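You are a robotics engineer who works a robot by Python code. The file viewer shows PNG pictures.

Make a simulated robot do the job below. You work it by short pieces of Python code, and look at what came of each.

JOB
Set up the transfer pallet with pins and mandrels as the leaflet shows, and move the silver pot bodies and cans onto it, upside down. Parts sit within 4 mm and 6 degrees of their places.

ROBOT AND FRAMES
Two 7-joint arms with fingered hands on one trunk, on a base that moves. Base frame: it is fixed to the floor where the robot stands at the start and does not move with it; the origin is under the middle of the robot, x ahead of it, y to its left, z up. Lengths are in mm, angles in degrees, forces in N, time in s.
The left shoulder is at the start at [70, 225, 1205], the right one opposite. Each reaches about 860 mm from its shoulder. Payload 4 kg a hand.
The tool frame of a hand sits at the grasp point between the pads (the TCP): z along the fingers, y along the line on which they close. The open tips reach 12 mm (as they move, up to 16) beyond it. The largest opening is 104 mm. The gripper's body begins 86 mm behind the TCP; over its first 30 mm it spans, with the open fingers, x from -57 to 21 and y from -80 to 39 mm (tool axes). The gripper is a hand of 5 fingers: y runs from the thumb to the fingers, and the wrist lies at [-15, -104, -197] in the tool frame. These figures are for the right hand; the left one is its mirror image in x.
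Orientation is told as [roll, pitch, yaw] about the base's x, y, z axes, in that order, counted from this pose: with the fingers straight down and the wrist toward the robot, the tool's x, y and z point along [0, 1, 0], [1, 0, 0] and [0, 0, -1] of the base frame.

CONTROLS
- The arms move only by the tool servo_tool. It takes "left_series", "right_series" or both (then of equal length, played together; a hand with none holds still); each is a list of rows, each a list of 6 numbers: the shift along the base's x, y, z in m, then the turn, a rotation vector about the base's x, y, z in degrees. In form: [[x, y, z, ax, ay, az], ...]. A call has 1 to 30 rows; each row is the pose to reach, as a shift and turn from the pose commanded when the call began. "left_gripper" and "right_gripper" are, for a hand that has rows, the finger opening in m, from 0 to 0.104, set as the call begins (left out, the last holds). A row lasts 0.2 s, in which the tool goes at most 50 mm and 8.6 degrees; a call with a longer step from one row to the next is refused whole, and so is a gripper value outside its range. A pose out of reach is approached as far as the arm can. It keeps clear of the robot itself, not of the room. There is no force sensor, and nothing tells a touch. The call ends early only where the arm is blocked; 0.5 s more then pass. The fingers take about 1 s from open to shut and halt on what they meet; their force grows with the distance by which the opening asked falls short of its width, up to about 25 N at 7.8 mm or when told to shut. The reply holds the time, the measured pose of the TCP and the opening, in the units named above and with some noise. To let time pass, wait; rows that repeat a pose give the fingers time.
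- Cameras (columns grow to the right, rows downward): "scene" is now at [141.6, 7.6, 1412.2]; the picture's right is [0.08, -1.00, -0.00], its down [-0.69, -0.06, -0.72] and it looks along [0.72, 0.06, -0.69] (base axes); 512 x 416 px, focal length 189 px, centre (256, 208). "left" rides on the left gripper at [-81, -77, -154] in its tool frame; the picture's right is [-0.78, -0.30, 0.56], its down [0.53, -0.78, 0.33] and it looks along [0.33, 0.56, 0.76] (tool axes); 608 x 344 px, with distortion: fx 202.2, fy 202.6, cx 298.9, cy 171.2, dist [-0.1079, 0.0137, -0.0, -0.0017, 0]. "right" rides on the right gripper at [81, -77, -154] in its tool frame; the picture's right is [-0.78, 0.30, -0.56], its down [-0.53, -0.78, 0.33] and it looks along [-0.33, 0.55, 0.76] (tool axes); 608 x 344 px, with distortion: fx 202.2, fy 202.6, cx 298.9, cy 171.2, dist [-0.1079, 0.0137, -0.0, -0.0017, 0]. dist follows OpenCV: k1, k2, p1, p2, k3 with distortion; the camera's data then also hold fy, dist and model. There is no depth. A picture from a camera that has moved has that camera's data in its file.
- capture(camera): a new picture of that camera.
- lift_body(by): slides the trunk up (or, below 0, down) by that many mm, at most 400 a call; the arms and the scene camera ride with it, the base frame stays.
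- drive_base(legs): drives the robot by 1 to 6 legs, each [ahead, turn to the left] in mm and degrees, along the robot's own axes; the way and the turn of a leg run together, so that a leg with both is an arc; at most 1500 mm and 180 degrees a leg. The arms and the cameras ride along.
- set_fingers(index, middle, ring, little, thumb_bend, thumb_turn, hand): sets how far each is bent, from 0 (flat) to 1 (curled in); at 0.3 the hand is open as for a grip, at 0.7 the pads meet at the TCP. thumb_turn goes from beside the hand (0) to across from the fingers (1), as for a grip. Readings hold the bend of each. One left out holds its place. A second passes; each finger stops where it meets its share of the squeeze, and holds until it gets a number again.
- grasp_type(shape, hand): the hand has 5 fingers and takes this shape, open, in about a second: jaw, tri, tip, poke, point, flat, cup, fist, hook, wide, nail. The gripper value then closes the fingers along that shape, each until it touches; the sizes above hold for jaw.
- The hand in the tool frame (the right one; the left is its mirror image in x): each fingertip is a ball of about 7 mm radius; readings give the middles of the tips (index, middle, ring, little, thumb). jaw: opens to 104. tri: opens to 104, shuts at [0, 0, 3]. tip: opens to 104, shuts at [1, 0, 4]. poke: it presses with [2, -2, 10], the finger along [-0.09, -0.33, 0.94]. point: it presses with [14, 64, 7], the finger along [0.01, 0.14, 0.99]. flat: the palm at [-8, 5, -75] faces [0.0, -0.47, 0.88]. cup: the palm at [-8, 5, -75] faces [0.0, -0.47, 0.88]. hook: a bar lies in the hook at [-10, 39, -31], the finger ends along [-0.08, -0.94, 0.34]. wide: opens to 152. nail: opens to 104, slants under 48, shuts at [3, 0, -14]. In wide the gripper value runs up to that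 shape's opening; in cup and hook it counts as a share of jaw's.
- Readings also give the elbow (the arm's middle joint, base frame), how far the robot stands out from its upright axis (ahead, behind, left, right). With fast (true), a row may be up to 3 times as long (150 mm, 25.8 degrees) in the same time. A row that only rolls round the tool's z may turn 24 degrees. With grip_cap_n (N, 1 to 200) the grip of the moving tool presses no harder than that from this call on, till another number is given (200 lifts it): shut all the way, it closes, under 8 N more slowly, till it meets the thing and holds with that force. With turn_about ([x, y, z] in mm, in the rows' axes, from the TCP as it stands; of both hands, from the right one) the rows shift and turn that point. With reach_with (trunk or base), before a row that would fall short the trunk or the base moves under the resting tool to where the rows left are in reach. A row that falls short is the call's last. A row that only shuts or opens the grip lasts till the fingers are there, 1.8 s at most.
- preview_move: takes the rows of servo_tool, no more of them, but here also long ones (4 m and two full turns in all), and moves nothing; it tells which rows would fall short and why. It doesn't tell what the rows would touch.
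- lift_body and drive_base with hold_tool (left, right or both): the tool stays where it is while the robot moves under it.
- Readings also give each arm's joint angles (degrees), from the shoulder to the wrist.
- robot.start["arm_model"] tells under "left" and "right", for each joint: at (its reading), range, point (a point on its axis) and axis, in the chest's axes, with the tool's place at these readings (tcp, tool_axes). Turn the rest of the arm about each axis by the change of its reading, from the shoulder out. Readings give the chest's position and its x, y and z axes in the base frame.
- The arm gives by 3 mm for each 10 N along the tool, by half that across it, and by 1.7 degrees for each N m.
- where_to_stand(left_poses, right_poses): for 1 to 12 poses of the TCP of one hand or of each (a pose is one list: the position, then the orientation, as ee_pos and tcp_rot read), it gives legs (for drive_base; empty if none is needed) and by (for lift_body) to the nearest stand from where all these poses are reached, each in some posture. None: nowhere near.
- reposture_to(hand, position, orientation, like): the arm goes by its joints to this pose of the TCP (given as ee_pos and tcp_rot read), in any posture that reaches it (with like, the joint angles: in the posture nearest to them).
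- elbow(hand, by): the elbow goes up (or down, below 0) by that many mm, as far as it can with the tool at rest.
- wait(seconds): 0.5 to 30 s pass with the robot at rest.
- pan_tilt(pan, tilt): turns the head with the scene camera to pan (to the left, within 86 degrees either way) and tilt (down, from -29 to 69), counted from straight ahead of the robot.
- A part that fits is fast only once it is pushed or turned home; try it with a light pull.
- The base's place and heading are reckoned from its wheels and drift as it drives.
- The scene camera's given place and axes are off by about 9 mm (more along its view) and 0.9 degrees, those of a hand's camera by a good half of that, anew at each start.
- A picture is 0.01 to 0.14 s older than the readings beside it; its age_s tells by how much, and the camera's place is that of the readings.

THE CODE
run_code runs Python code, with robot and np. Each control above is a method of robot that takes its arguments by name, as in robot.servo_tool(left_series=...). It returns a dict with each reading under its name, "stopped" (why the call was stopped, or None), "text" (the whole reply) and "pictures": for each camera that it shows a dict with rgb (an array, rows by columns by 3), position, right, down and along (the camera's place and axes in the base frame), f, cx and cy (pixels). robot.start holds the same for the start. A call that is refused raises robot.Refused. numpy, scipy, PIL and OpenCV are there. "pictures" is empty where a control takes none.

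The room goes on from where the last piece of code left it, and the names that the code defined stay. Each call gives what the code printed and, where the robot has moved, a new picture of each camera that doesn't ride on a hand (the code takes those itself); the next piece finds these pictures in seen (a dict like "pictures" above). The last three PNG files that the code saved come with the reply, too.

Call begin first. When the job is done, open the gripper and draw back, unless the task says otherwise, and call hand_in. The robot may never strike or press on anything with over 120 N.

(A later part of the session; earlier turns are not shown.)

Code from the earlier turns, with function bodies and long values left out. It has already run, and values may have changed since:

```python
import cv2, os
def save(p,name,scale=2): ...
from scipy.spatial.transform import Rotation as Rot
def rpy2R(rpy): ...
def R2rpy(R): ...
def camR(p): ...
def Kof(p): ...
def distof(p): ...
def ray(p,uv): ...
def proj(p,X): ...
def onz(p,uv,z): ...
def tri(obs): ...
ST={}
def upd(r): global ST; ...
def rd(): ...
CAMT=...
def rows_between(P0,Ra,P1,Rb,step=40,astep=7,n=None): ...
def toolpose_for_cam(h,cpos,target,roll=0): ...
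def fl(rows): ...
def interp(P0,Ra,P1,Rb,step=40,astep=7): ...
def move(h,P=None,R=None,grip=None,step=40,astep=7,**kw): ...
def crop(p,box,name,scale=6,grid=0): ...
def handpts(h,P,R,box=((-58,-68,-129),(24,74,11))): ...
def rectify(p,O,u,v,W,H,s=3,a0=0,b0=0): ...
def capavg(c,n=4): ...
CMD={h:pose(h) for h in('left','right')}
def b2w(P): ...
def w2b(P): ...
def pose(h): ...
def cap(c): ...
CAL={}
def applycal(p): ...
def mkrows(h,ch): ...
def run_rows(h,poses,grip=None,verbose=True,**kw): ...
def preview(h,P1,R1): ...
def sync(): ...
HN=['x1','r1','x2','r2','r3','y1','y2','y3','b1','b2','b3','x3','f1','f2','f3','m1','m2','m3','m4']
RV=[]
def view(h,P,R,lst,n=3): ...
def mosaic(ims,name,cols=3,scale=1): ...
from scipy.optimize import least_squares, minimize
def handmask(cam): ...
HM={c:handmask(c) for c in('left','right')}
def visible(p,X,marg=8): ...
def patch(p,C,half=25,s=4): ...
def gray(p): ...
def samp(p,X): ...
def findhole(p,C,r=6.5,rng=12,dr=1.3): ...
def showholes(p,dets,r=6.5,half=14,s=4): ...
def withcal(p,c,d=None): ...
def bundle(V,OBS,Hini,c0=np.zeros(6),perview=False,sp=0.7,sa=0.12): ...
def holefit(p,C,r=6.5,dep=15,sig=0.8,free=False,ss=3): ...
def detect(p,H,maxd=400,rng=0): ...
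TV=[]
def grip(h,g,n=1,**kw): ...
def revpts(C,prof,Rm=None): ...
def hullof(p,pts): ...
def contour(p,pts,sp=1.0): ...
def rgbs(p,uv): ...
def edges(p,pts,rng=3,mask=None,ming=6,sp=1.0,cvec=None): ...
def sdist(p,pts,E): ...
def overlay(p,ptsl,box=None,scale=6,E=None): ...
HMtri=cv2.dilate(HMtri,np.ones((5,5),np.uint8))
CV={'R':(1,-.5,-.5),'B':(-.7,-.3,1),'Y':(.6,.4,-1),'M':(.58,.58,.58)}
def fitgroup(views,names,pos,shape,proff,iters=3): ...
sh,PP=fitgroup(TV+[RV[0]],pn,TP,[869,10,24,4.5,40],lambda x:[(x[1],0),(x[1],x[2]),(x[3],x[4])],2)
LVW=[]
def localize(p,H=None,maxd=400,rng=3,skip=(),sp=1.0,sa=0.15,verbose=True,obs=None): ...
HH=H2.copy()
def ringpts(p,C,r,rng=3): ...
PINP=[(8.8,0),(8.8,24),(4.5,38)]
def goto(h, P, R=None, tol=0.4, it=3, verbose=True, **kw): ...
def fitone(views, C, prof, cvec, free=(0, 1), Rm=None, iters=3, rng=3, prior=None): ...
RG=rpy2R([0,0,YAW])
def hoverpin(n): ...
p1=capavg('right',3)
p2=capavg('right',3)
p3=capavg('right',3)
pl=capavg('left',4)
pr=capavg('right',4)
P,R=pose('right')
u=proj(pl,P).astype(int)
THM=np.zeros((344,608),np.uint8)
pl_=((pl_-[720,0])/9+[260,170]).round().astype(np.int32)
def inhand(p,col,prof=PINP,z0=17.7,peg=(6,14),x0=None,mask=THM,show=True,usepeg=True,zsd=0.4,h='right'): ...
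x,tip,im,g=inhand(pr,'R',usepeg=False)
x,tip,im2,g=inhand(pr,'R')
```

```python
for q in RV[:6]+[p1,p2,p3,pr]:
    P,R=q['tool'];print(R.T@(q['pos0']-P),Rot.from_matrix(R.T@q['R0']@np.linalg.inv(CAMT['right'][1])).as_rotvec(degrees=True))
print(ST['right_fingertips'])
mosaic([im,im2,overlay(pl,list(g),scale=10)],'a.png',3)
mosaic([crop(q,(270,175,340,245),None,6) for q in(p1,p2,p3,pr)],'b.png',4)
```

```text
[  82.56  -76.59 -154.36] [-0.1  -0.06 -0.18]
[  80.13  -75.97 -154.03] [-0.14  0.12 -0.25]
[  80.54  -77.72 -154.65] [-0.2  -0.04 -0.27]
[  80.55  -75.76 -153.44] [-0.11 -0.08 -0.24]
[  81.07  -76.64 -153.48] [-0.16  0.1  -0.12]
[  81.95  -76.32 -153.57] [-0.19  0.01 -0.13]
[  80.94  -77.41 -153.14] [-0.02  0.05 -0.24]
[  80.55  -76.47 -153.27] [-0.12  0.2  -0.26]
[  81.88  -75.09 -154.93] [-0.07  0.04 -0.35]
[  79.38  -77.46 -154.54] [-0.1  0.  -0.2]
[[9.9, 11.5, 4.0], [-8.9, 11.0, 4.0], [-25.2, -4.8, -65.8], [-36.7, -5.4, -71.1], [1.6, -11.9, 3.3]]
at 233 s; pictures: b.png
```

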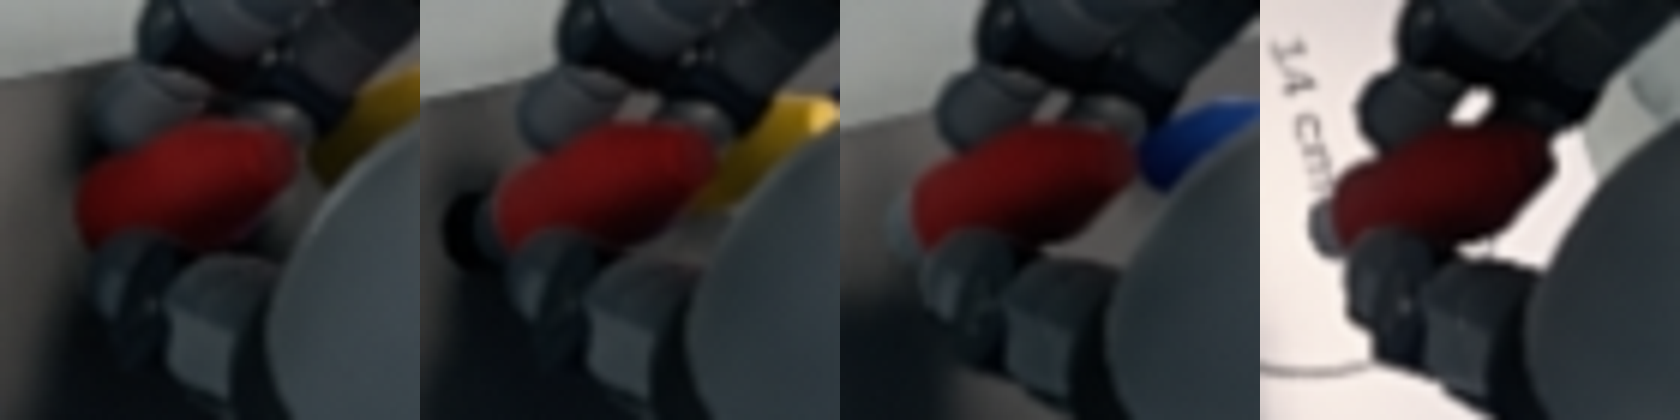

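```python
for h,VS in(('right',RV+TV+[p1,p2,p3,pr]),('left',LVW)):
    t=np.mean([q['tool'][1].T@(q['pos0']-q['tool'][0]) for q in VS],0)
    Rm=Rot.from_matrix([q['tool'][1].T@q['R0'] for q in VS]).mean().as_matrix()
    CAMT[h]=(t,Rm);print(h,t)
def toolof(p):
    h=p['cam'];c=CAL[h];t,Rm=CAMT[h]
    R0_=camR(p)@Rot.from_rotvec(c[3:6],degrees=True).as_matrix().T
    pos0=p['position']-R0_@c[:3];R=R0_@Rm.T
    return pos0-R@t,R
for q in(p1,p2,p3,pr):
    q['toolL']=toolof(q);x,tip,im,g=inhand(q,'R',usepeg=(q is pr))
mosaic([im,overlay(pl,list(g),scale=10)],'a.png',2)
```

```text
right [  81.07  -76.76 -154.1 ]
left [ -81.28  -77.52 -153.49]
inhand [-0.54  2.12 17.67  1.14  0.1 ] tip [-0.51  1.84 31.67] n 103 0 res 0.15
inhand [-0.55  1.43 17.7   2.26 -0.34] tip [-0.64  0.88 31.69] n 91 0 res 0.1
inhand [ 0.43  1.23 17.71  2.27  1.45] tip [ 0.78  0.67 31.7 ] n 91 0 res 0.08
inhand [ 0.17  1.34 17.71  0.83  0.33] tip [ 0.25  1.13 31.71] n 73 20 res 0.23
at 233 s; pictures: a.png
```

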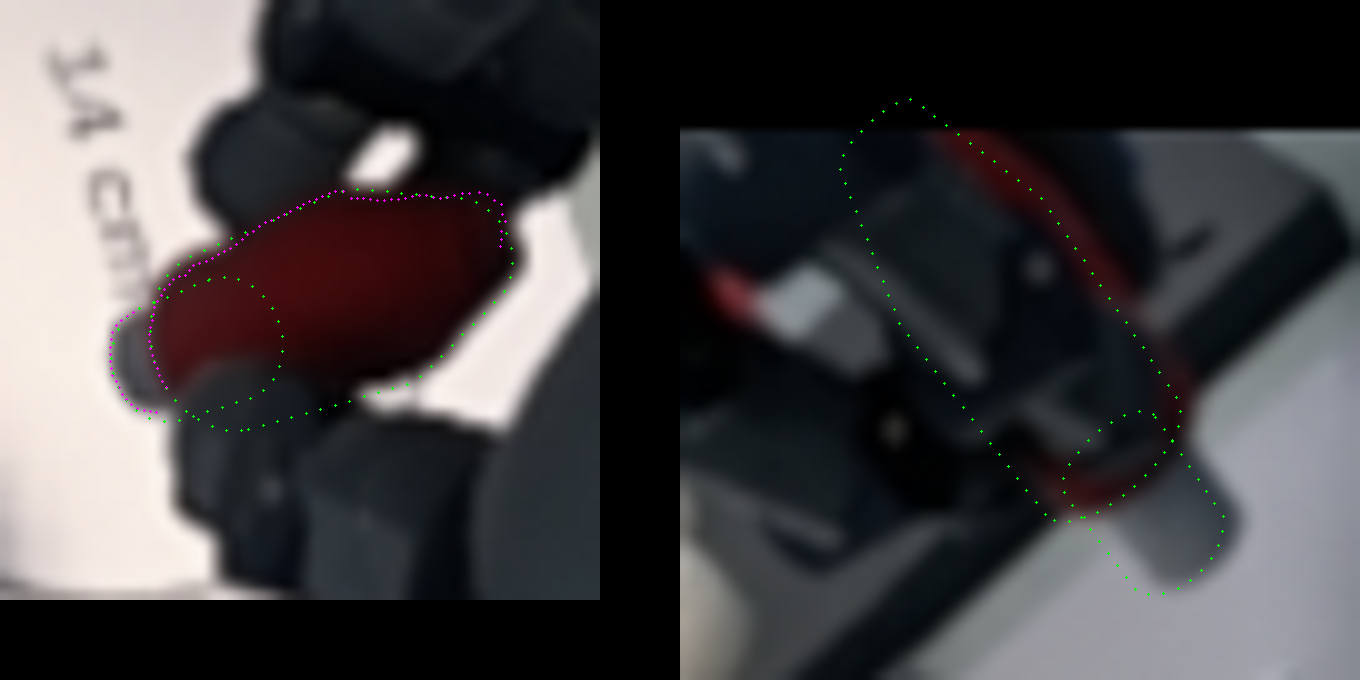

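```python
TIP=np.array([0.25,1.0,31.7])
move('left',[480,250,1050],[0,0,-60]);move('left',[400,450,1130],[0,0,-20])
FILLED=set()
HMclosed=HMtri.copy();cv2.circle(HMclosed,(298,208),24,1,-1)
def detect(p,H,maxd=400,rng=0):
    o=[];old=HM.get(p['cam'])
    if 'mask' in p:HM[p['cam']]=p['mask']
    try:
        for j,X in enumerate(H):
            if HN[j] in FILLED:continue
            if visible(p,X,10) and np.linalg.norm(X-p['position'])<maxd:
                if rng: X,s=findhole(p,X,rng=rng)
                f=holefit(p,X,6.5,15.7,0.63)
                if f and f[1]<0.065 and np.linalg.norm(f[0]-X)<3 and visible(p,f[0]): o.append((j,proj(p,f[0]),f[1]))
    finally:
        if old is not None:HM[p['cam']]=old
    return o
def look(h='right',mask=None,n=3,verbose=True):
    rd();p=capavg(h,n);p['mask']=HMclosed if mask is None else mask
    q,d=localize(p,verbose=verbose);q['toolL']=toolof(q);return q
def tiperr(q,X,tip):
    P,R=q['toolL'];return P+R@tip-X
hole='r2';X=HH[HN.index(hole)]
move('right',X-RG@TIP+[0,0,60],RG)
move('right',X-RG@TIP+[0,0,8],RG,step=15)
q=look();x,tip,im,g=inhand(q,'R');print(tiperr(q,X,TIP),R2rpy(q['toolL'][1]))
mosaic([q['rgb'],im],'a.png',2)
```

```text
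left at [ 478.91  247.97 1048.3 ] [ -0.1  -0.2 -59.9] err [-1.09 -2.03 -1.7 ] [-0.22 -0.01  0.1 ] gap 0.3
left at [ 398.    450.14 1129.1 ] [  0.3  -0.2 -19.8] err [-2.    0.14 -0.9 ] [ 0.21 -0.29  0.2 ] gap 0.3
right at [433.45 276.84 963.2 ] [-0.  -0.1 49.8] err [ 0.14 -0.64  1.4 ] [ 0.08 -0.06 -0.2 ] gap 9.4
right at [432.74 277.98 910.9 ] [-0.1 -0.1 49.8] err [-0.58  0.49  1.1 ] [ 0.01 -0.14 -0.2 ] gap 8.8
inhand [-0.94  0.63 17.7   2.23 -0.65] tip [-1.1   0.09 31.69] n 64 2 res 0.08
[-0.41  1.47  7.84] [ 0.01 -0.02 49.74]
at 241 s; pictures: scene, a.png
```

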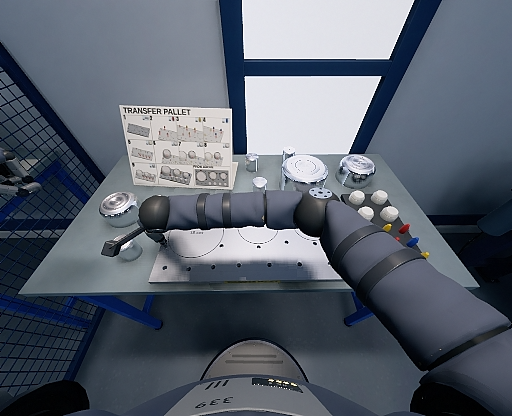

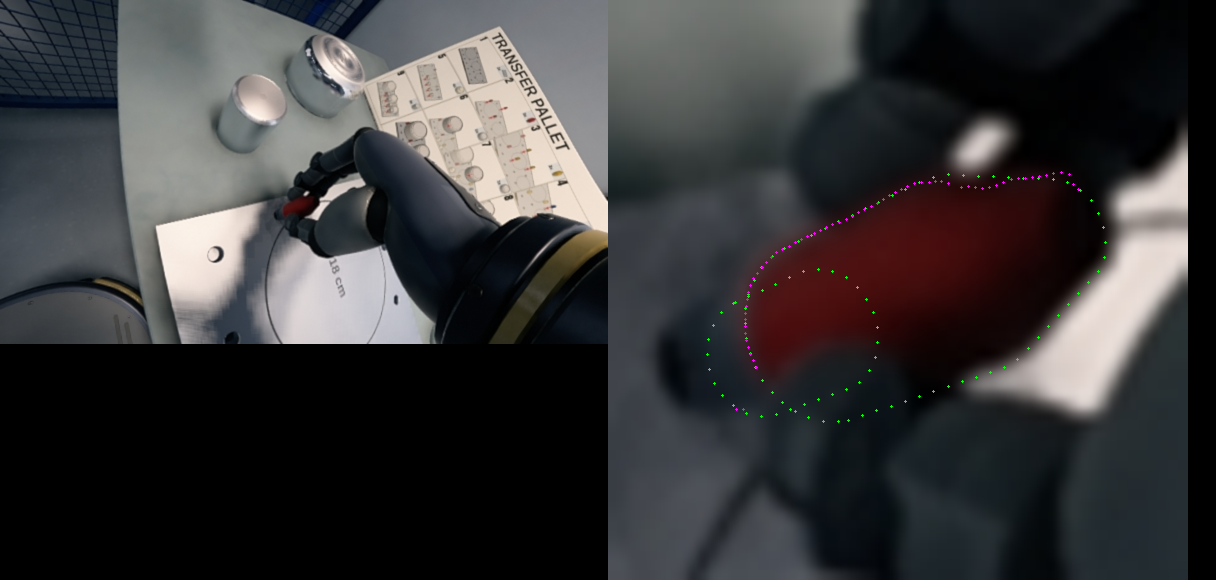

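```python
for j in(12,13,2): print(HN[j],visible(q,HH[j],10),holefit(q,HH[j],6.5,15.7,0.63))
RINGW={'18':np.r_[HH[[1,3,4]].mean(0)],'14':HH[[5,6,7]].mean(0),'12':HH[[8,9,10]].mean(0)}
RINGR={'18':89.05,'14':69.15,'12':59.3}
RINGOFF=set()
def withmask(p,fn):
    old=HM.get(p['cam'])
    if 'mask' in p:HM[p['cam']]=p['mask']
    try:return fn()
    finally:
        if old is not None:HM[p['cam']]=old
def detect(p,H,maxd=400,rng=0,thr=0.1):
    def fn():
        o=[]
        for j,X in enumerate(H):
            if HN[j] in FILLED:continue
            if visible(p,X,10) and np.linalg.norm(X-p['position'])<maxd:
                if rng: X,s=findhole(p,X,rng=rng)
                f=holefit(p,X,6.5,15.7,0.63)
                if f and f[1]<thr and np.linalg.norm(f[0]-X)<3 and visible(p,f[0]): o.append((j,proj(p,f[0]),f[1]))
        return o
    return withmask(p,fn)
def localize(p,maxd=400,rng=3,sp=0.9,sa=0.12,verbose=True,extra=None):
    o=detect(p,HH,maxd,rng);c=CAL.get(p['cam'],np.zeros(6))
    rp=[]
    for n in RINGW:
        if n in RINGOFF:continue
        pts=withmask(p,lambda:ringpts(p,RINGW[n],RINGR[n],rng+1))
        if len(pts)>5: rp.append((n,proj(p,np.array(pts))))
    if not o and not rp: print('nothing seen');return p,np.zeros(6)
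    X=HH[[q[0] for q in o]];U=np.array([q[1] for q in o]);W=np.array([max(0.1,q[2]*3) for q in o])
    def f(d):
        q=withcal(p,c,d);r=[]
        if o:r.append(((proj(q,X)-U)/W[:,None]).ravel())
        for n,uv in rp:
            Q=onz(q,uv,HH[0,2]);r.append((np.linalg.norm(Q-RINGW[n],axis=1)-RINGR[n])/0.6)
        return np.concatenate(r+[d[:3]/sp,d[3:]/sa])
    s=least_squares(f,np.zeros(6),loss='soft_l1')
    if verbose: print('loc',[HN[q[0]] for q in o],[(n,len(u)) for n,u in rp],s.x,'res',np.round(np.abs(s.fun[:2*len(o)]).max() if o else 0,1),np.round(np.median(np.abs(s.fun)),2))
    return withcal(p,c,s.x),s.x
def look(h='right',mask=None,n=3,verbose=True,wait=True):
    if wait:rd()
    p=capavg(h,n);p['mask']=HMclosed if mask is None else mask
    q,d=localize(p,verbose=verbose);q['toolL']=toolof(q);return q
q=look();print(tiperr(q,X,TIP),R2rpy(q['toolL'][1]))
CV['G']=None
def inhand(p,col,prof=PINP,z0=17.7,peg=(6,14),x0=None,mask=THM,usepeg=True,zsd=0.4,verbose=True):
    P,R=p['toolL'] if 'toolL' in p else toolof(p)
    def geo(x): return P+R@x[:3],R@Rot.from_rotvec([x[3],x[4],0],degrees=True).as_matrix()@np.diag([1,-1,-1.])
    def body(x): C,M=geo(x);return revpts(C,prof,M)
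    def pegp(x): C,M=geo(x);return revpts(C,[(peg[0],0),(peg[0],-peg[1]+1),(peg[0]-1,-peg[1])],M)
    x=np.array([0.0,1.2,z0,0,0.]) if x0 is None else np.array(x0,float);xp=np.array([0,1.2,z0,0,0.])
    for it in range(4):
        E=edges(p,body(x),2.5 if it==0 else 1.5,mask,cvec=CV[col],ming=6,sp=0.7)
        Ep=edges(p,pegp(x),1.5,mask,cvec=(-.58,-.58,-.58),ming=15,sp=0.7) if usepeg else np.zeros((0,2))
        if len(Ep):Ep=Ep[sdist(p,body(x),Ep)>1.5]
        f=lambda x:np.r_[sdist(p,body(x),E)/0.25,sdist(p,pegp(x),Ep)/0.25 if len(Ep) else [],(x-xp)/[3,3,zsd/3,5,5]]
        s=least_squares(f,x,loss='cauchy');x=s.x
    C,M=geo(x);tip=R.T@(C-M[:,2]*peg[1]-P)
    if verbose:print('inhand',x,'tip',tip,'n',len(E),len(Ep),'res',np.round(np.median(np.abs(s.fun))*.25,2))
    return x,tip,overlay(p,[body(x),pegp(x)],E=np.r_[E,Ep],scale=10),(body(x),pegp(x))
PINP=[(9,0),(9,24),(4.6,38)]
ims=[inhand(k,'G')[2] for k in(pr,q,p3)]
mosaic(ims,'a.png',3)
```

```text
f1 True (array([363.87, 260.93, 870.1 ]), np.float64(0.06603055504390155), array([], dtype=float64))
f2 False None
x2 True (array([576.66, 120.06, 870.1 ]), np.float64(0.08535859236810864), array([], dtype=float64))
loc ['x2', 'f1'] [('18', 39)] [ 1.17 -1.23 -1.21 -0.01 -0.03  0.02] res 1.6 0.28
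[0.91 0.11 6.67] [-0.02 -0.03 49.75]
inhand [ 0.3   1.63 17.67  2.09  1.68] tip [ 0.71  1.12 31.66] n 102 21 res 0.17
inhand [-1.23  0.71 17.67  4.49  0.59] tip [-1.09 -0.39 31.62] n 95 1 res 0.09
inhand [ 0.29  1.22 17.68  2.82  1.7 ] tip [ 0.7   0.53 31.66] n 102 0 res 0.13
at 242 s; pictures: scene, a.png
```

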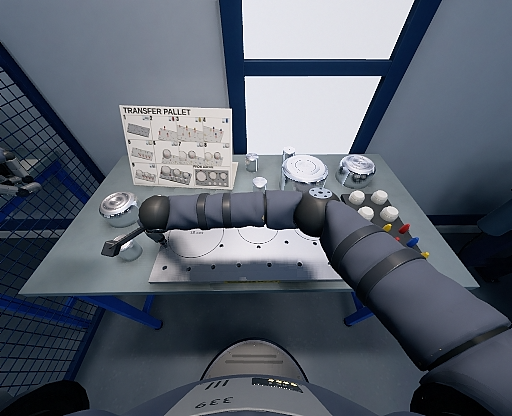

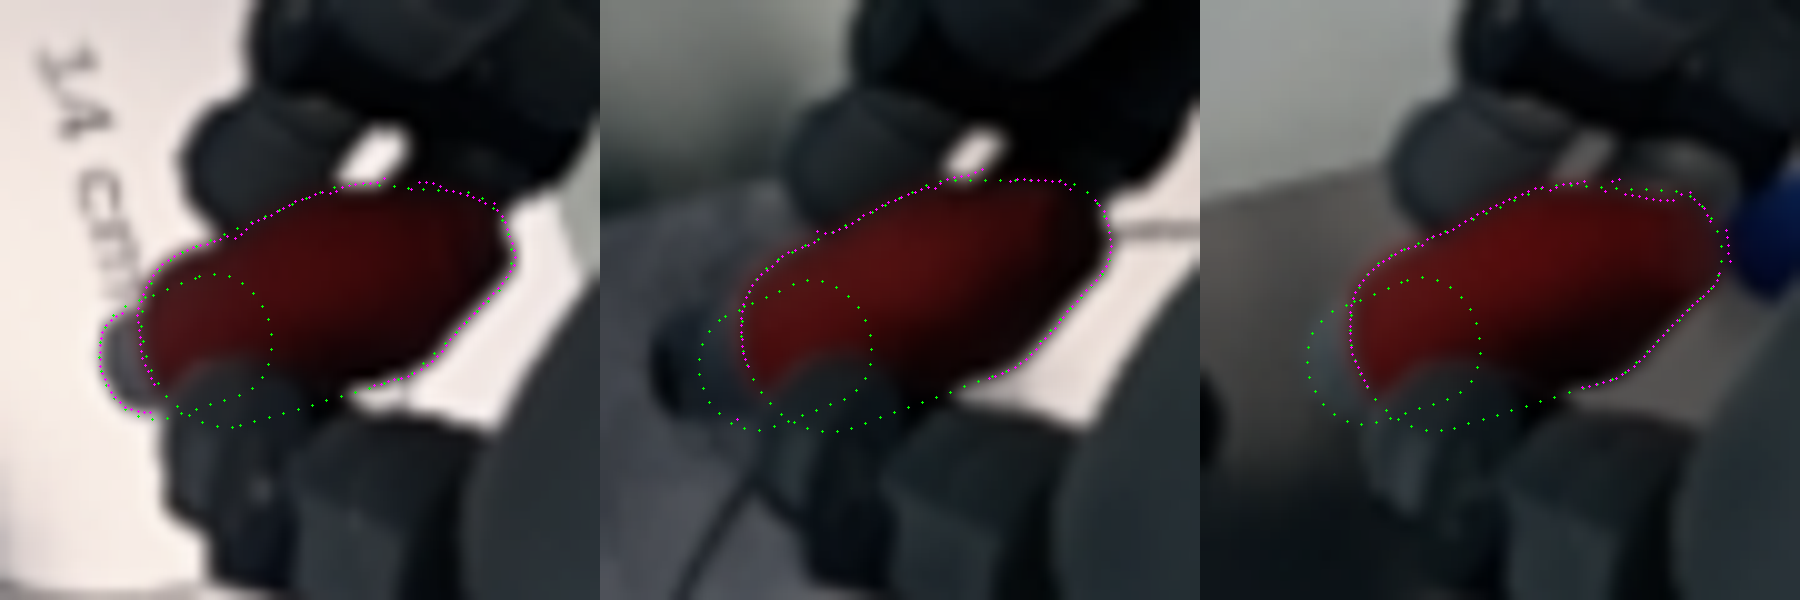

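```python
def gridcrop(p,box,s,step=10,gain=1.0):
    im=np.array(crop(p,box,None,s)).astype(float)
    im=(255*(im/255)**(1/gain)).clip(0,255).astype(np.uint8)
    for u in range((box[0]//step+1)*step,box[2],step):
        for v in range((box[1]//step+1)*step,box[3],step):
            cv2.drawMarker(im,(int((u-box[0]+.5)*s),int((v-box[1]+.5)*s)),(0,255,255),cv2.MARKER_CROSS,5)
    return im
mosaic([gridcrop(k,(270,180,330,235),10,gain=1.6) for k in(p3,pr,q)],'a.png',3)
print(ST['right_fingertips'],ST['right_finger_gap'])
```

```text
[[7.9, 10.9, 4.4], [-9.3, 10.7, 4.2], [-25.2, -4.8, -65.8], [-36.7, -5.4, -71.1], [-0.5, -12.9, 3.2]] 9.4
at 242 s; pictures: a.png
```

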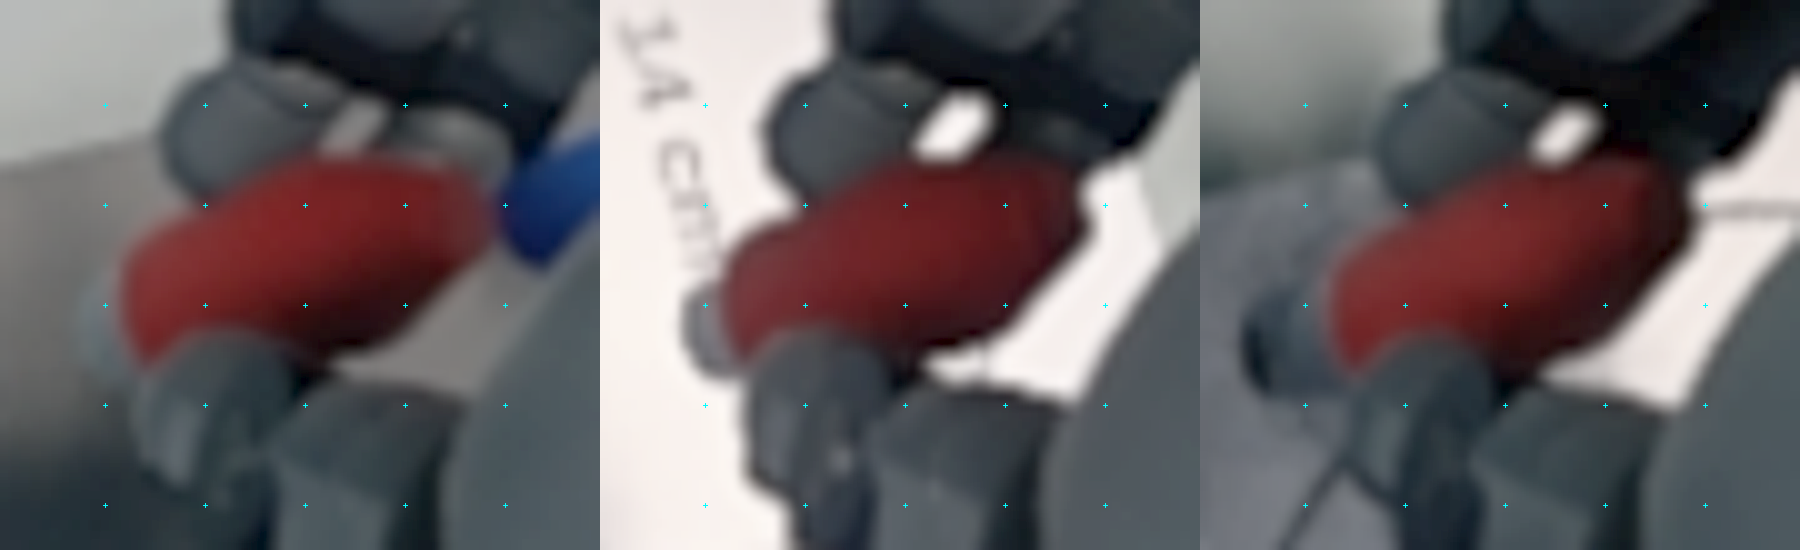

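```python
def align(X,col,hgt,prof=PINP,z0=17.7,peg=(6,14),tilt=1.0,x0=None,mask=THM,do=True,h='right',hm=None):
    q=look(h,mask=hm);x,tip,im,g=inhand(q,col,prof,z0,peg,x0=x0,mask=mask)
    P,R=q['toolL'];ax=R@Rot.from_rotvec([x[3],x[4],0],degrees=True).as_matrix()@np.array([0,0,-1.])
    e=P+R@tip-X;rv=np.cross(ax,[0,0,1.])
    print('  tip err',e,'lean',np.degrees(rv))
    if do:
        dR=Rot.from_rotvec(rv*tilt).as_matrix();Pc,Rc=CMD[h]
        Pn=Pc+Rc@tip-dR@Rc@tip+(np.array([0,0,hgt])-e)
        move(h,Pn,dR@Rc,step=3,astep=2,verbose=False)
    return q,x,e,im
ims=[]
for hg in(4,2.5):
    q,x,e,im=align(X,'G',hg,tilt=0.8);ims.append(im)
q,x,e,im=align(X,'G',hg,do=False);ims.append(im)
mosaic(ims,'a.png',3)
```

```text
loc ['x2', 'f1'] [('18', 39)] [ 1.15 -1.25 -1.13 -0.   -0.03  0.02] res 1.5 0.29
inhand [-1.54  0.71 17.76  4.38 -0.07] tip [-1.55 -0.35 31.72] n 95 1 res 0.11
  tip err [ 1.41 -2.07  6.73] lean [ 3.36 -2.73  0.  ]
loc ['x2', 'f1'] [('18', 34)] [ 0.92 -0.28 -0.37  0.01 -0.12  0.02] res 1.9 0.36
inhand [-1.31  0.86 17.75  4.16  0.37] tip [-1.22 -0.16 31.71] n 99 7 res 0.09
  tip err [ 0.   -0.08  4.44] lean [ 0.24 -0.56  0.  ]
loc ['x2', 'f1'] [('18', 34)] [ 0.71  0.12 -1.33  0.06 -0.04  0.  ] res 1.6 0.28
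inhand [-1.34  0.92 17.73  4.05  0.26] tip [-1.28 -0.07 31.7 ] n 99 5 res 0.09
  tip err [0.55 0.36 2.32] lean [ 0.21  0.07 -0.  ]
at 245 s; pictures: scene, a.png
```

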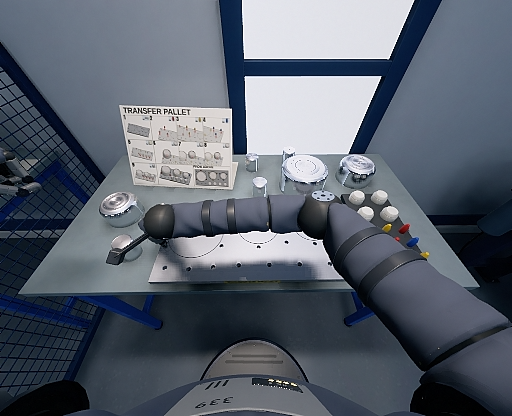

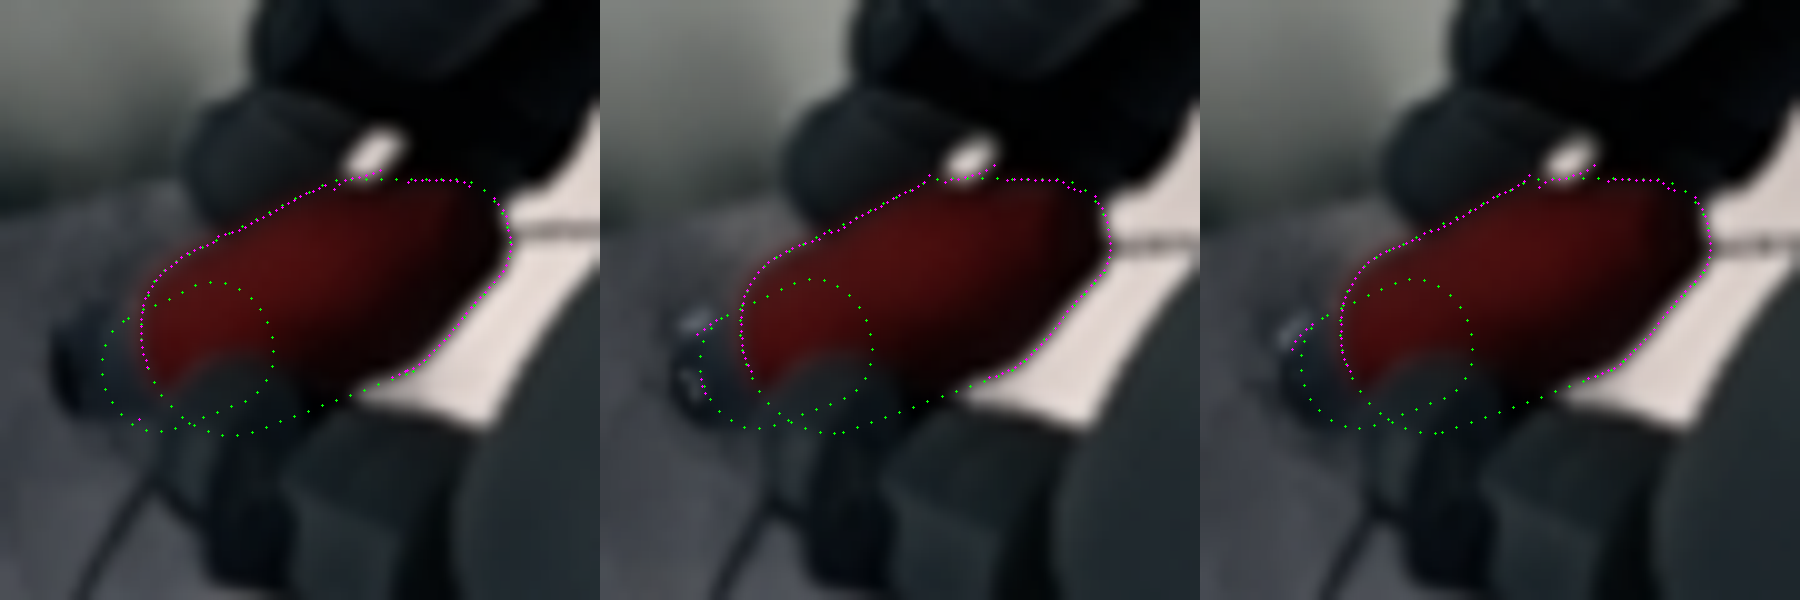

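```python
move('right',CMD['right'][0]+[-0.3,-0.2,-7],step=1.5)
q,x,e,im=align(X,'G',0,do=False)
print(ST['right_fingertips'])
mosaic([im],'a.png',1)
```

```text
right at [431.13 278.54 896.8 ] [-0.4 -3.9 49.9] err [ 0.98  0.7  -1.27] [-0.15 -0.18 -0.13] gap 9.5
loc ['f1'] [('18', 21)] [ 1.59 -0.05 -2.01  0.05 -0.01 -0.02] res 1.3 0.24
inhand [-1.87  1.17 17.72  3.29 -1.29] tip [-2.19  0.37 31.7 ] n 95 15 res 0.16
  tip err [ 1.67 -0.53 -5.17] lean [ 0.63  1.78 -0.  ]
[[7.9, 10.9, 4.4], [-9.3, 10.7, 4.2], [-25.2, -4.8, -65.8], [-36.7, -5.4, -71.1], [0.1, -12.1, 2.8]]
at 247 s; pictures: scene, a.png
```

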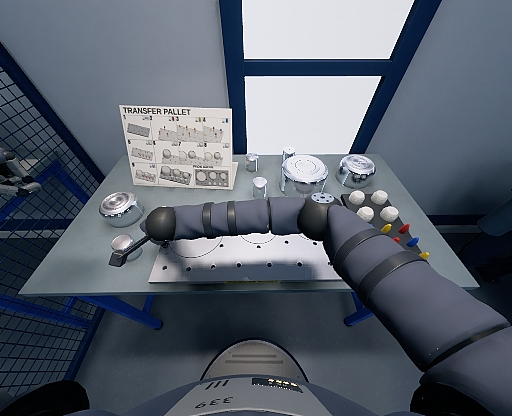

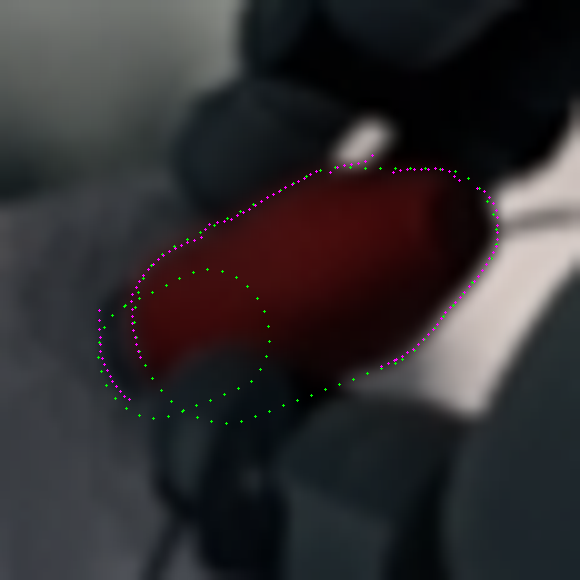

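```python
move('right',CMD['right'][0]+[-0.3,0,-10],step=1.5)
q,x,e,im=align(X,'G',0,do=False)
print(ST['right_fingertips'])
grip('right',34,5);rd()
q2=look()
move('right',CMD['right'][0]+[0,0,45],step=8)
q3=look(mask=HMtri)
FILLED.add('r2')
xx,ne,res,ims=fitone([q2,q3],X,PINP,None,free=(0,1,2));print(xx,ne,res)
mosaic([im]+ims,'a.png',3)
```

```text
right at [430.39 277.39 888.4 ] [-0.3 -3.9 49.9] err [ 0.55 -0.45  0.33] [-0.08 -0.11 -0.12] gap 7.9
loc ['f1'] [('18', 23)] [ 0.33 -0.29 -1.1   0.   -0.01 -0.08] res 1.6 0.29
inhand [-4.82  3.7  26.47  8.83  4.1 ] tip [-3.82  1.55 40.26] n 93 0 res 0.14
  tip err [  4.21   0.17 -23.41] lean [ 1.44 -5.91  0.  ]
[[7.9, 10.9, 4.4], [-10.0, 11.1, 3.7], [-25.2, -4.8, -65.8], [-36.7, -5.4, -71.1], [0.1, -13.4, 3.2]]
loc ['f1'] [('18', 23)] [ 0.26 -0.33 -1.07  0.   -0.01 -0.07] res 1.6 0.32
right at [429.32 277.28 932.1 ] [-0.3 -3.9 49.9] err [-0.53 -0.56 -0.97] [-0.08 -0.11 -0.12] gap 31.6
loc ['x2', 'f1'] [('18', 55)] [-0.14 -0.25 -0.23 -0.01 -0.05 -0.02] res 1.3 0.23
[ 3.97  0.6  -6.91  0.    0.  ] [0, 66] 0.2127558259008282
at 254 s; pictures: scene, a.png
```

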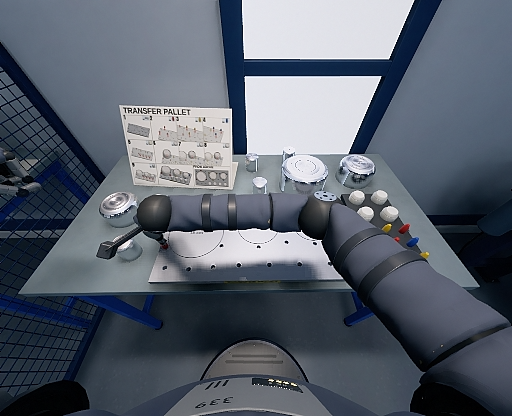

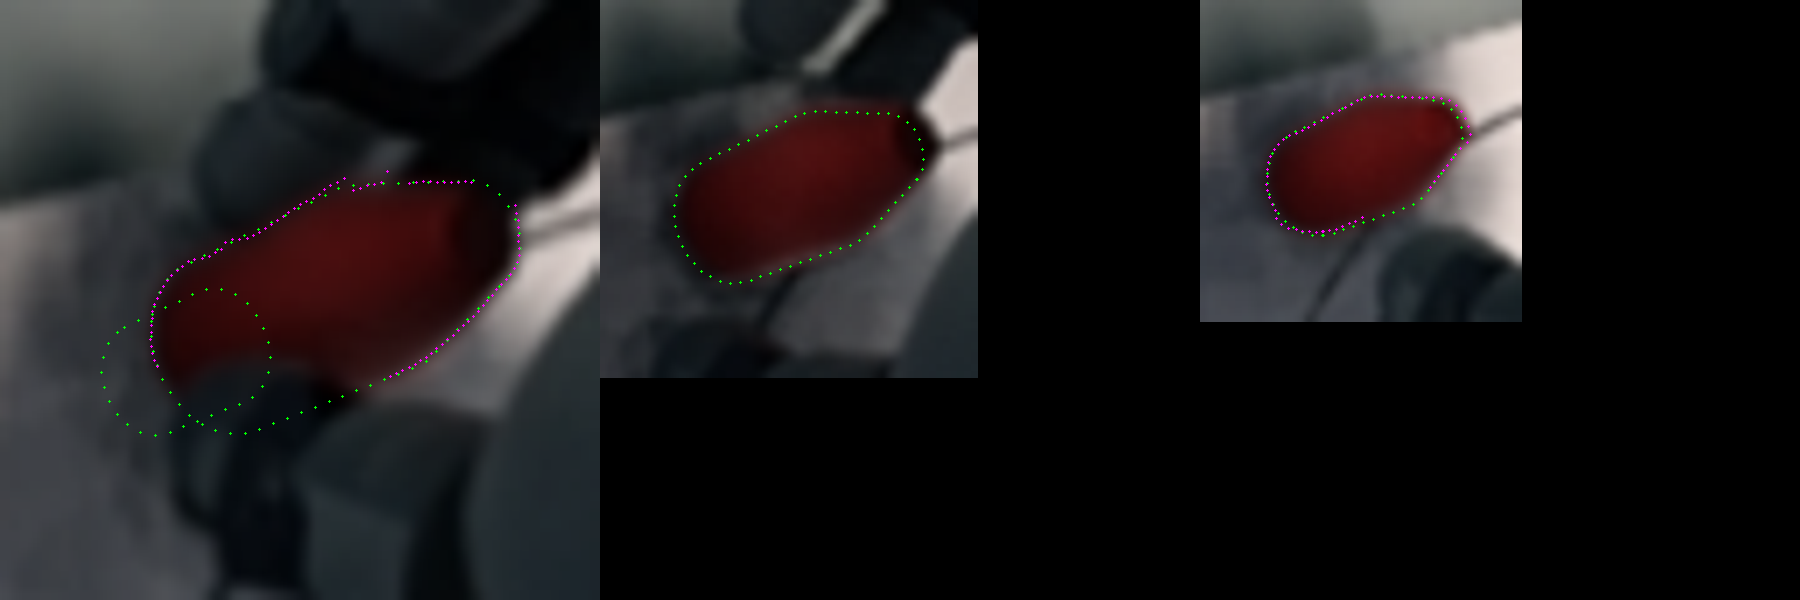

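```python
def seated(q,hole,prof=PINP,cvec=None):
    X=HH[HN.index(hole)]
    a=fitone([q],X,prof,cvec,free=(2,));b=fitone([q],X,prof,cvec,free=(0,1))
    print('seated',hole,'dz',a[0][2].round(2),'res',round(a[2],2),'| dxy',b[0][:2],round(b[2],2),a[1]);return a[3][0]
q2['mask']=THM*0
mosaic([seated(q2,'r2'),seated(q3,'r2')],'a.png',2)
def inhand(p,col,prof=PINP,z0=17.7,peg=(6,14),x0=None,mask=THM,usepeg=True,verbose=True,xp=(0,1.2,0,0)):
    P,R=p['toolL'] if 'toolL' in p else toolof(p)
    def geo(x): return P+R@np.r_[x[:2],z0],R@Rot.from_rotvec([x[2],x[3],0],degrees=True).as_matrix()@np.diag([1,-1,-1.])
    def body(x): C,M=geo(x);return revpts(C,prof,M)
    def pegp(x): C,M=geo(x);return revpts(C,[(peg[0],0),(peg[0],-peg[1]+1),(peg[0]-1,-peg[1])],M)
    xp=np.array(xp,float);x=xp.copy() if x0 is None else np.array(x0,float)[[0,1,3,4]]
    for it in range(4):
        E=edges(p,body(x),2.5 if it==0 else 1.5,mask,cvec=CV[col],ming=6,sp=0.7)
        Ep=edges(p,pegp(x),1.5,mask,cvec=(-.58,-.58,-.58),ming=15,sp=0.7) if usepeg and peg[1]>0 else np.zeros((0,2))
        if len(Ep):Ep=Ep[sdist(p,body(x),Ep)>1.5]
        f=lambda x:np.r_[sdist(p,body(x),E)/0.25,sdist(p,pegp(x),Ep)/0.25 if len(Ep) else [],(x-xp)/[3,3,5,5]]
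        s=least_squares(f,x,loss='cauchy');x=s.x
    C,M=geo(x);tip=R.T@(C-M[:,2]*peg[1]-P);xx=np.r_[x[:2],z0,x[2:]]
    if verbose:print('inhand',xx,'tip',tip,'n',len(E),len(Ep),'res',np.round(np.median(np.abs(s.fun))*.25,2))
    return xx,tip,overlay(p,[body(x),pegp(x)],E=np.r_[E,Ep],scale=8),(body(x),pegp(x))
inhand(q,'G',usepeg=False)
None
```

```text
seated r2 dz 0.24 res 0.35 | dxy [0.38 1.02] 0.3 [80]
seated r2 dz 0.29 res 0.31 | dxy [ 0.22 -0.18] 0.17 [67]
inhand [-1.66  0.3  17.7   4.52 -0.6 ] tip [-1.8  -0.8  31.65] n 96 0 res 0.15
at 254 s; pictures: a.png
```

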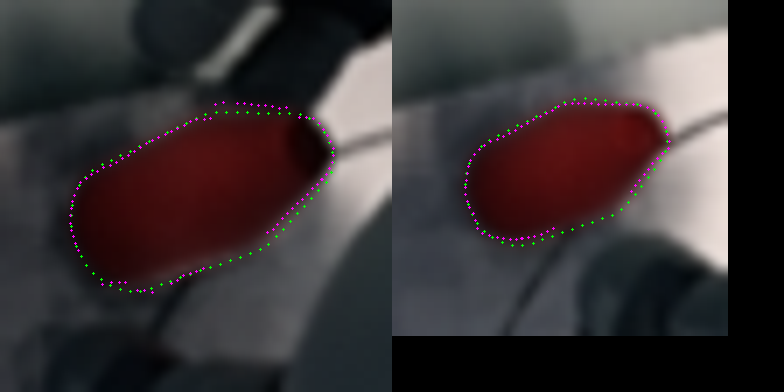

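```python
ZS=975
def up(h='right',z=ZS,R=None):
    P=CMD[h][0].copy()
    if P[2]<z: P[2]=z;move(h,P,verbose=False,step=25)
def pickpin(n,RGk=None):
    RGk=RG if RGk is None else RGk
    up();T=PP[n]-RGk@np.array([0,1.2,0])
    move('right',np.r_[T[:2],ZS],RGk,grip=36,verbose=False)
    move('right',T+[0,0,55],RGk,verbose=False,step=20);rd()
    p=capavg('right',3);p['mask']=HMtri
    x,ne,res,ims=fitone([p],PP[n],PINP,None)
    P,R=toolof(p);d=(PP[n]+x[:3]-P)-(RGk@np.array([0,1.2,0])-[0,0,55])
    print('hover: rel err',d,ne,round(res,2))
    assert np.linalg.norm(d[:2])<4 and ne[0]>30
    move('right',CMD['right'][0]+np.r_[d[:2]*0.7,-37],step=10,verbose=False);rd()
    p=capavg('right',3);p['mask']=HMtri
    x,ne,res,ims=fitone([p],PP[n],PINP,None);P,R=toolof(p);t=R.T@(PP[n]+x[:3]-P)
    print('pin in tool',t,ne,round(res,2))
    if np.linalg.norm(t[:2]-[0,1.2])>1.0: move('right',CMD['right'][0]+R@np.r_[(t[:2]-[0,1.2])*.8,0],verbose=False)
    z0=(t[2]+CMD['right'][0][2]-870.3)/2
    grip('right',0,6,grip_cap_n=15)
    move('right',CMD['right'][0]+[0,0,18],step=3,verbose=False)
    up();rd();print('gap',ST['right_finger_gap'],ST['right_fingertips'][:2],ST['right_fingertips'][4],'z0',z0)
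    assert 5<ST['right_finger_gap']<16
    return z0
def hoverhole(hole,z0,RGk=None):
    RGk=RG if RGk is None else RGk
    X=HH[HN.index(hole)];tip=np.array([0,0.8,z0+14])
    T=X-RGk@tip
    move('right',np.r_[T[:2],ZS],RGk,verbose=False)
    move('right',T+[0,0,9],RGk,step=15,verbose=False);ims=[]
    for hg in(5,3,2.5):
        q,x,e,im=align(X,'G',hg,z0=z0,tilt=0.8);ims.append(im)
    q,x,e,im=align(X,'G',hg,z0=z0,do=False);ims.append(im)
    return x,e,ims
def insert(hole,z0,x,e):
    X=HH[HN.index(hole)]
    move('right',CMD['right'][0]+np.r_[-e[:2]*.6,-e[2]-4.5],step=1.5,verbose=False)
    q,x2,e2,im=align(X,'G',0,z0=z0,do=False)
    if not(e2[2]<-3.2 and np.linalg.norm(x2[:2]-x[:2])<1.8):
        print('NOT IN?');return False,[im]
    move('right',CMD['right'][0]+np.r_[0,0,-15.3-e2[2]],step=1.5,verbose=False)
    grip('right',34,5)
    move('right',CMD['right'][0]+[0,0,45],step=8,verbose=False)
    FILLED.add(hole);q3=look(mask=HMtri)
    return True,[im,seated(q3,hole)]
z0=pickpin('R2')
x,e,ims=hoverhole('r1',z0);mosaic(ims,'a.png',4)
```

```text
hover: rel err [ 0.68 -0.25  0.4 ] [70] 0.17
pin in tool [-1.15  0.93 18.47] [70] 0.16
gap 5.7 [[9.0, 11.1, 3.9], [-9.1, 11.7, 4.8]] [0.6, -13.6, 4.4] z0 18.272828747496362
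loc ['x1', 'x2'] [('18', 91)] [ 0.99 -0.26 -1.66 -0.02 -0.05 -0.01] res 0.4 0.1
inhand [-0.82  0.77 18.27  2.72 -2.  ] tip [-1.31  0.1  32.25] n 94 0 res 0.13
  tip err [ 0.79 -1.19  9.17] lean [ 3.29 -0.12  0.  ]
loc ['x1', 'x2'] [('18', 86)] [ 1.08 -0.75 -1.66 -0.1  -0.03  0.09] res 0.5 0.11
inhand [-0.52  0.85 18.27  2.46 -1.55] tip [-0.9   0.25 32.25] n 93 4 res 0.12
  tip err [-0.74 -0.03  3.94] lean [ 0.29 -0.2   0.  ]
loc ['x1', 'x2'] [('18', 85)] [ 0.04  0.21 -0.94 -0.02 -0.02  0.23] res 0.5 0.15
inhand [-0.5   0.88 18.27  2.51 -1.44] tip [-0.85  0.26 32.25] n 94 3 res 0.13
  tip err [0.37 0.35 3.5 ] lean [ 0.23 -0.41  0.  ]
loc ['x1', 'x2'] [('18', 76)] [ 1.07  0.45  0.15  0.01 -0.08  0.09] res 0.5 0.15
inhand [ 0.36  0.03 18.27  4.05 -0.44] tip [ 0.25 -0.96 32.24] n 96 16 res 0.24
  tip err [-1.38 -0.48  1.58] lean [ 0.31 -1.6   0.  ]
at 278 s; pictures: scene, a.png
```

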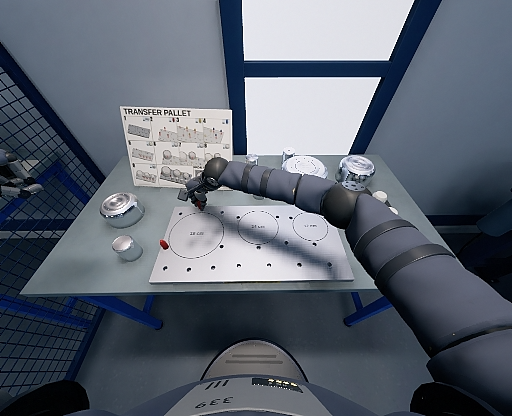

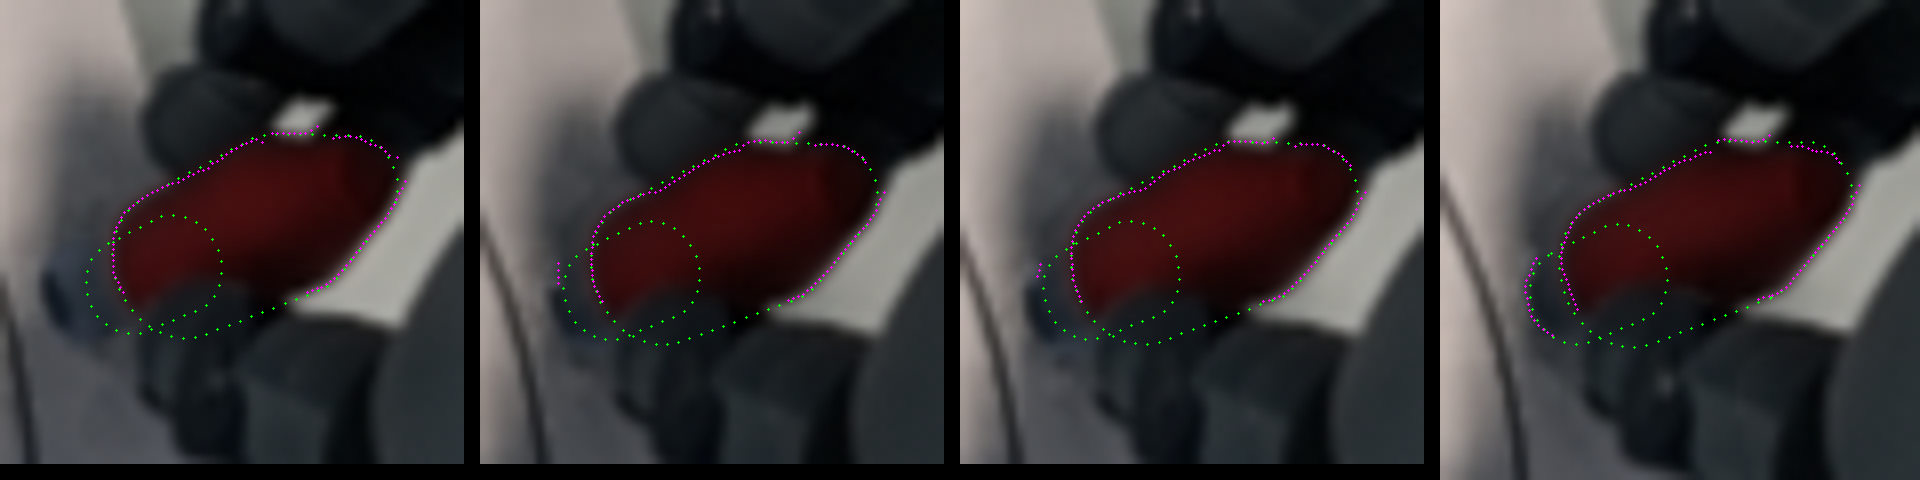

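```python
def align(X,col,hgt,prof=PINP,z0=17.7,peg=(6,14),tilt=1.0,x0=None,mask=THM,do=True,h='right',hm=None,gain=1.0,xp=(0,1.2,0,0)):
    q=look(h,mask=hm,verbose=False);x,tip,im,g=inhand(q,col,prof,z0,peg,x0=x0,mask=mask,usepeg=False,verbose=False,xp=xp)
    P,R=q['toolL'];ax=R@Rot.from_rotvec([x[3],x[4],0],degrees=True).as_matrix()@np.array([0,0,-1.])
    e=P+R@tip-X;rv=np.cross(ax,[0,0,1.])
    print('  inhand',x,'tip err',e,'lean',np.degrees(rv)[:2])
    if do:
        dR=Rot.from_rotvec(rv*tilt).as_matrix();Pc,Rc=CMD[h]
        Pn=Pc+Rc@tip-dR@Rc@tip+(np.array([0,0,hgt])-e)*[gain,gain,1]
        move(h,Pn,dR@Rc,step=3,astep=2,verbose=False)
    return q,x,e,im
def finealign(X,z0,hgt=2.5,n=5,tol=0.55,**kw):
    for i in range(n):
        q,x,e,im=align(X,'G',hgt,z0=z0,do=False,**kw)
        if np.linalg.norm(e[:2])<tol and e[2]<hgt+1.5:break
        move(kw.get('h','right'),CMD[kw.get('h','right')][0]+(np.array([0,0,hgt])-e)*[.7,.7,.8],verbose=False)
    return x,e,im
X=HH[HN.index('r1')]
x,e,im=finealign(X,z0)
if np.linalg.norm(e[:2])<0.8:
    ok,ims=insert('r1',z0,x,e);mosaic([im]+ims,'a.png',3)
```

```text
inhand [ 0.07  0.67 18.27  2.43 -1.32] tip err [-0.33  0.09  1.69] lean [-0.36  0.12]
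  inhand [-0.56  0.98 18.27  1.82 -2.33] tip err [ 1.01 -0.01 -2.4 ] lean [-0.27  1.32]
NOT IN?
at 280 s; pictures: scene, a.png
```

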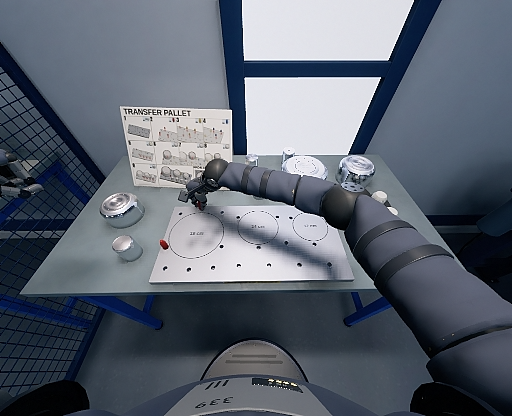

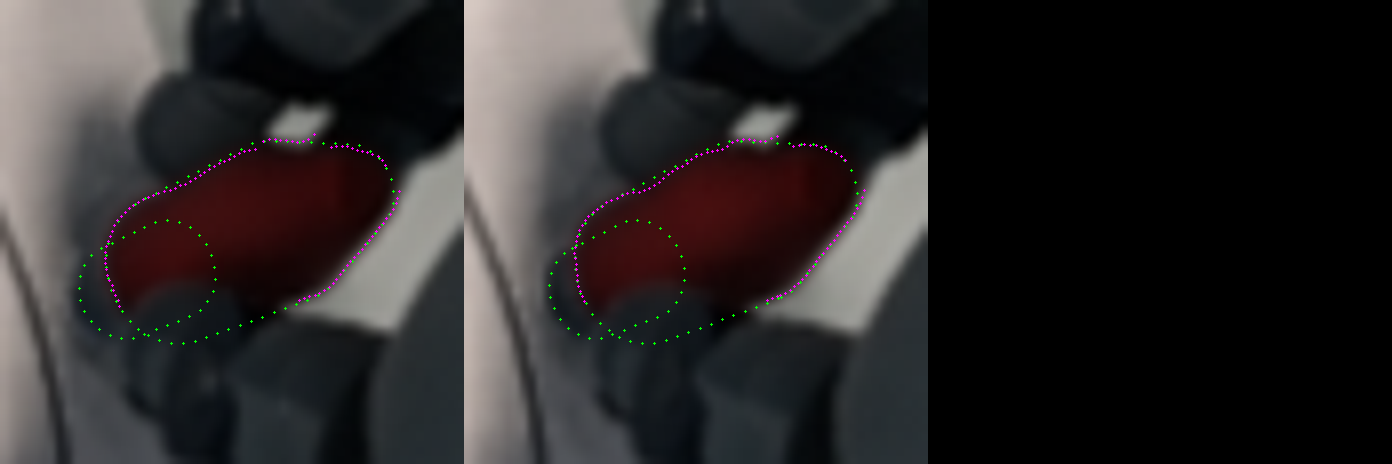

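```python
print(CMD['right'][0],pose('right')[0])
def wiggle(h='right',rad=(1.0,),dz=0,n=8):
    P,R=CMD[h];ps=[]
    N=n*len(rad);k=0
    for r_ in rad:
        for i in range(n):
            k+=1;a=2*np.pi*i/n;ps.append((P+[r_*np.cos(a),r_*np.sin(a),dz*k/N],R))
    ps.append((P+[0,0,dz],R));run_rows(h,ps,verbose=False)
wiggle(rad=(1.0,))
q,x2,e2,im=align(X,'G',0,z0=z0,do=False);print(CMD['right'][0],pose('right')[0])
move('right',CMD['right'][0]+[0,0,-2.5],step=1.5)
q,x2,e2,im2=align(X,'G',0,z0=z0,do=False);print(CMD['right'][0],pose('right')[0])
mosaic([im,im2],'a.png',2)
```

```text
[585.78 192.8  899.05] [586.03 192.41 901.2 ]
  inhand [-0.6   0.59 18.27  2.1  -2.65] tip err [ 1.1  -0.62 -4.75] lean [0.25 1.36]
[585.78 192.8  899.05] [585.77 192.58 898.7 ]
right at [585.67 193.34 896.5 ] [ 1.5 -2.8 49.9] err [-0.11  0.54 -0.05] [ 0.06 -0.07 -0.08] gap 6.4
  inhand [ 0.72 -1.75 18.27  6.31 -0.18] tip err [-2.41 -1.99 -6.86] lean [ 1.88 -3.31]
[585.78 192.8  896.55] [585.86 193.28 896.1 ]
at 284 s; pictures: scene, a.png
```

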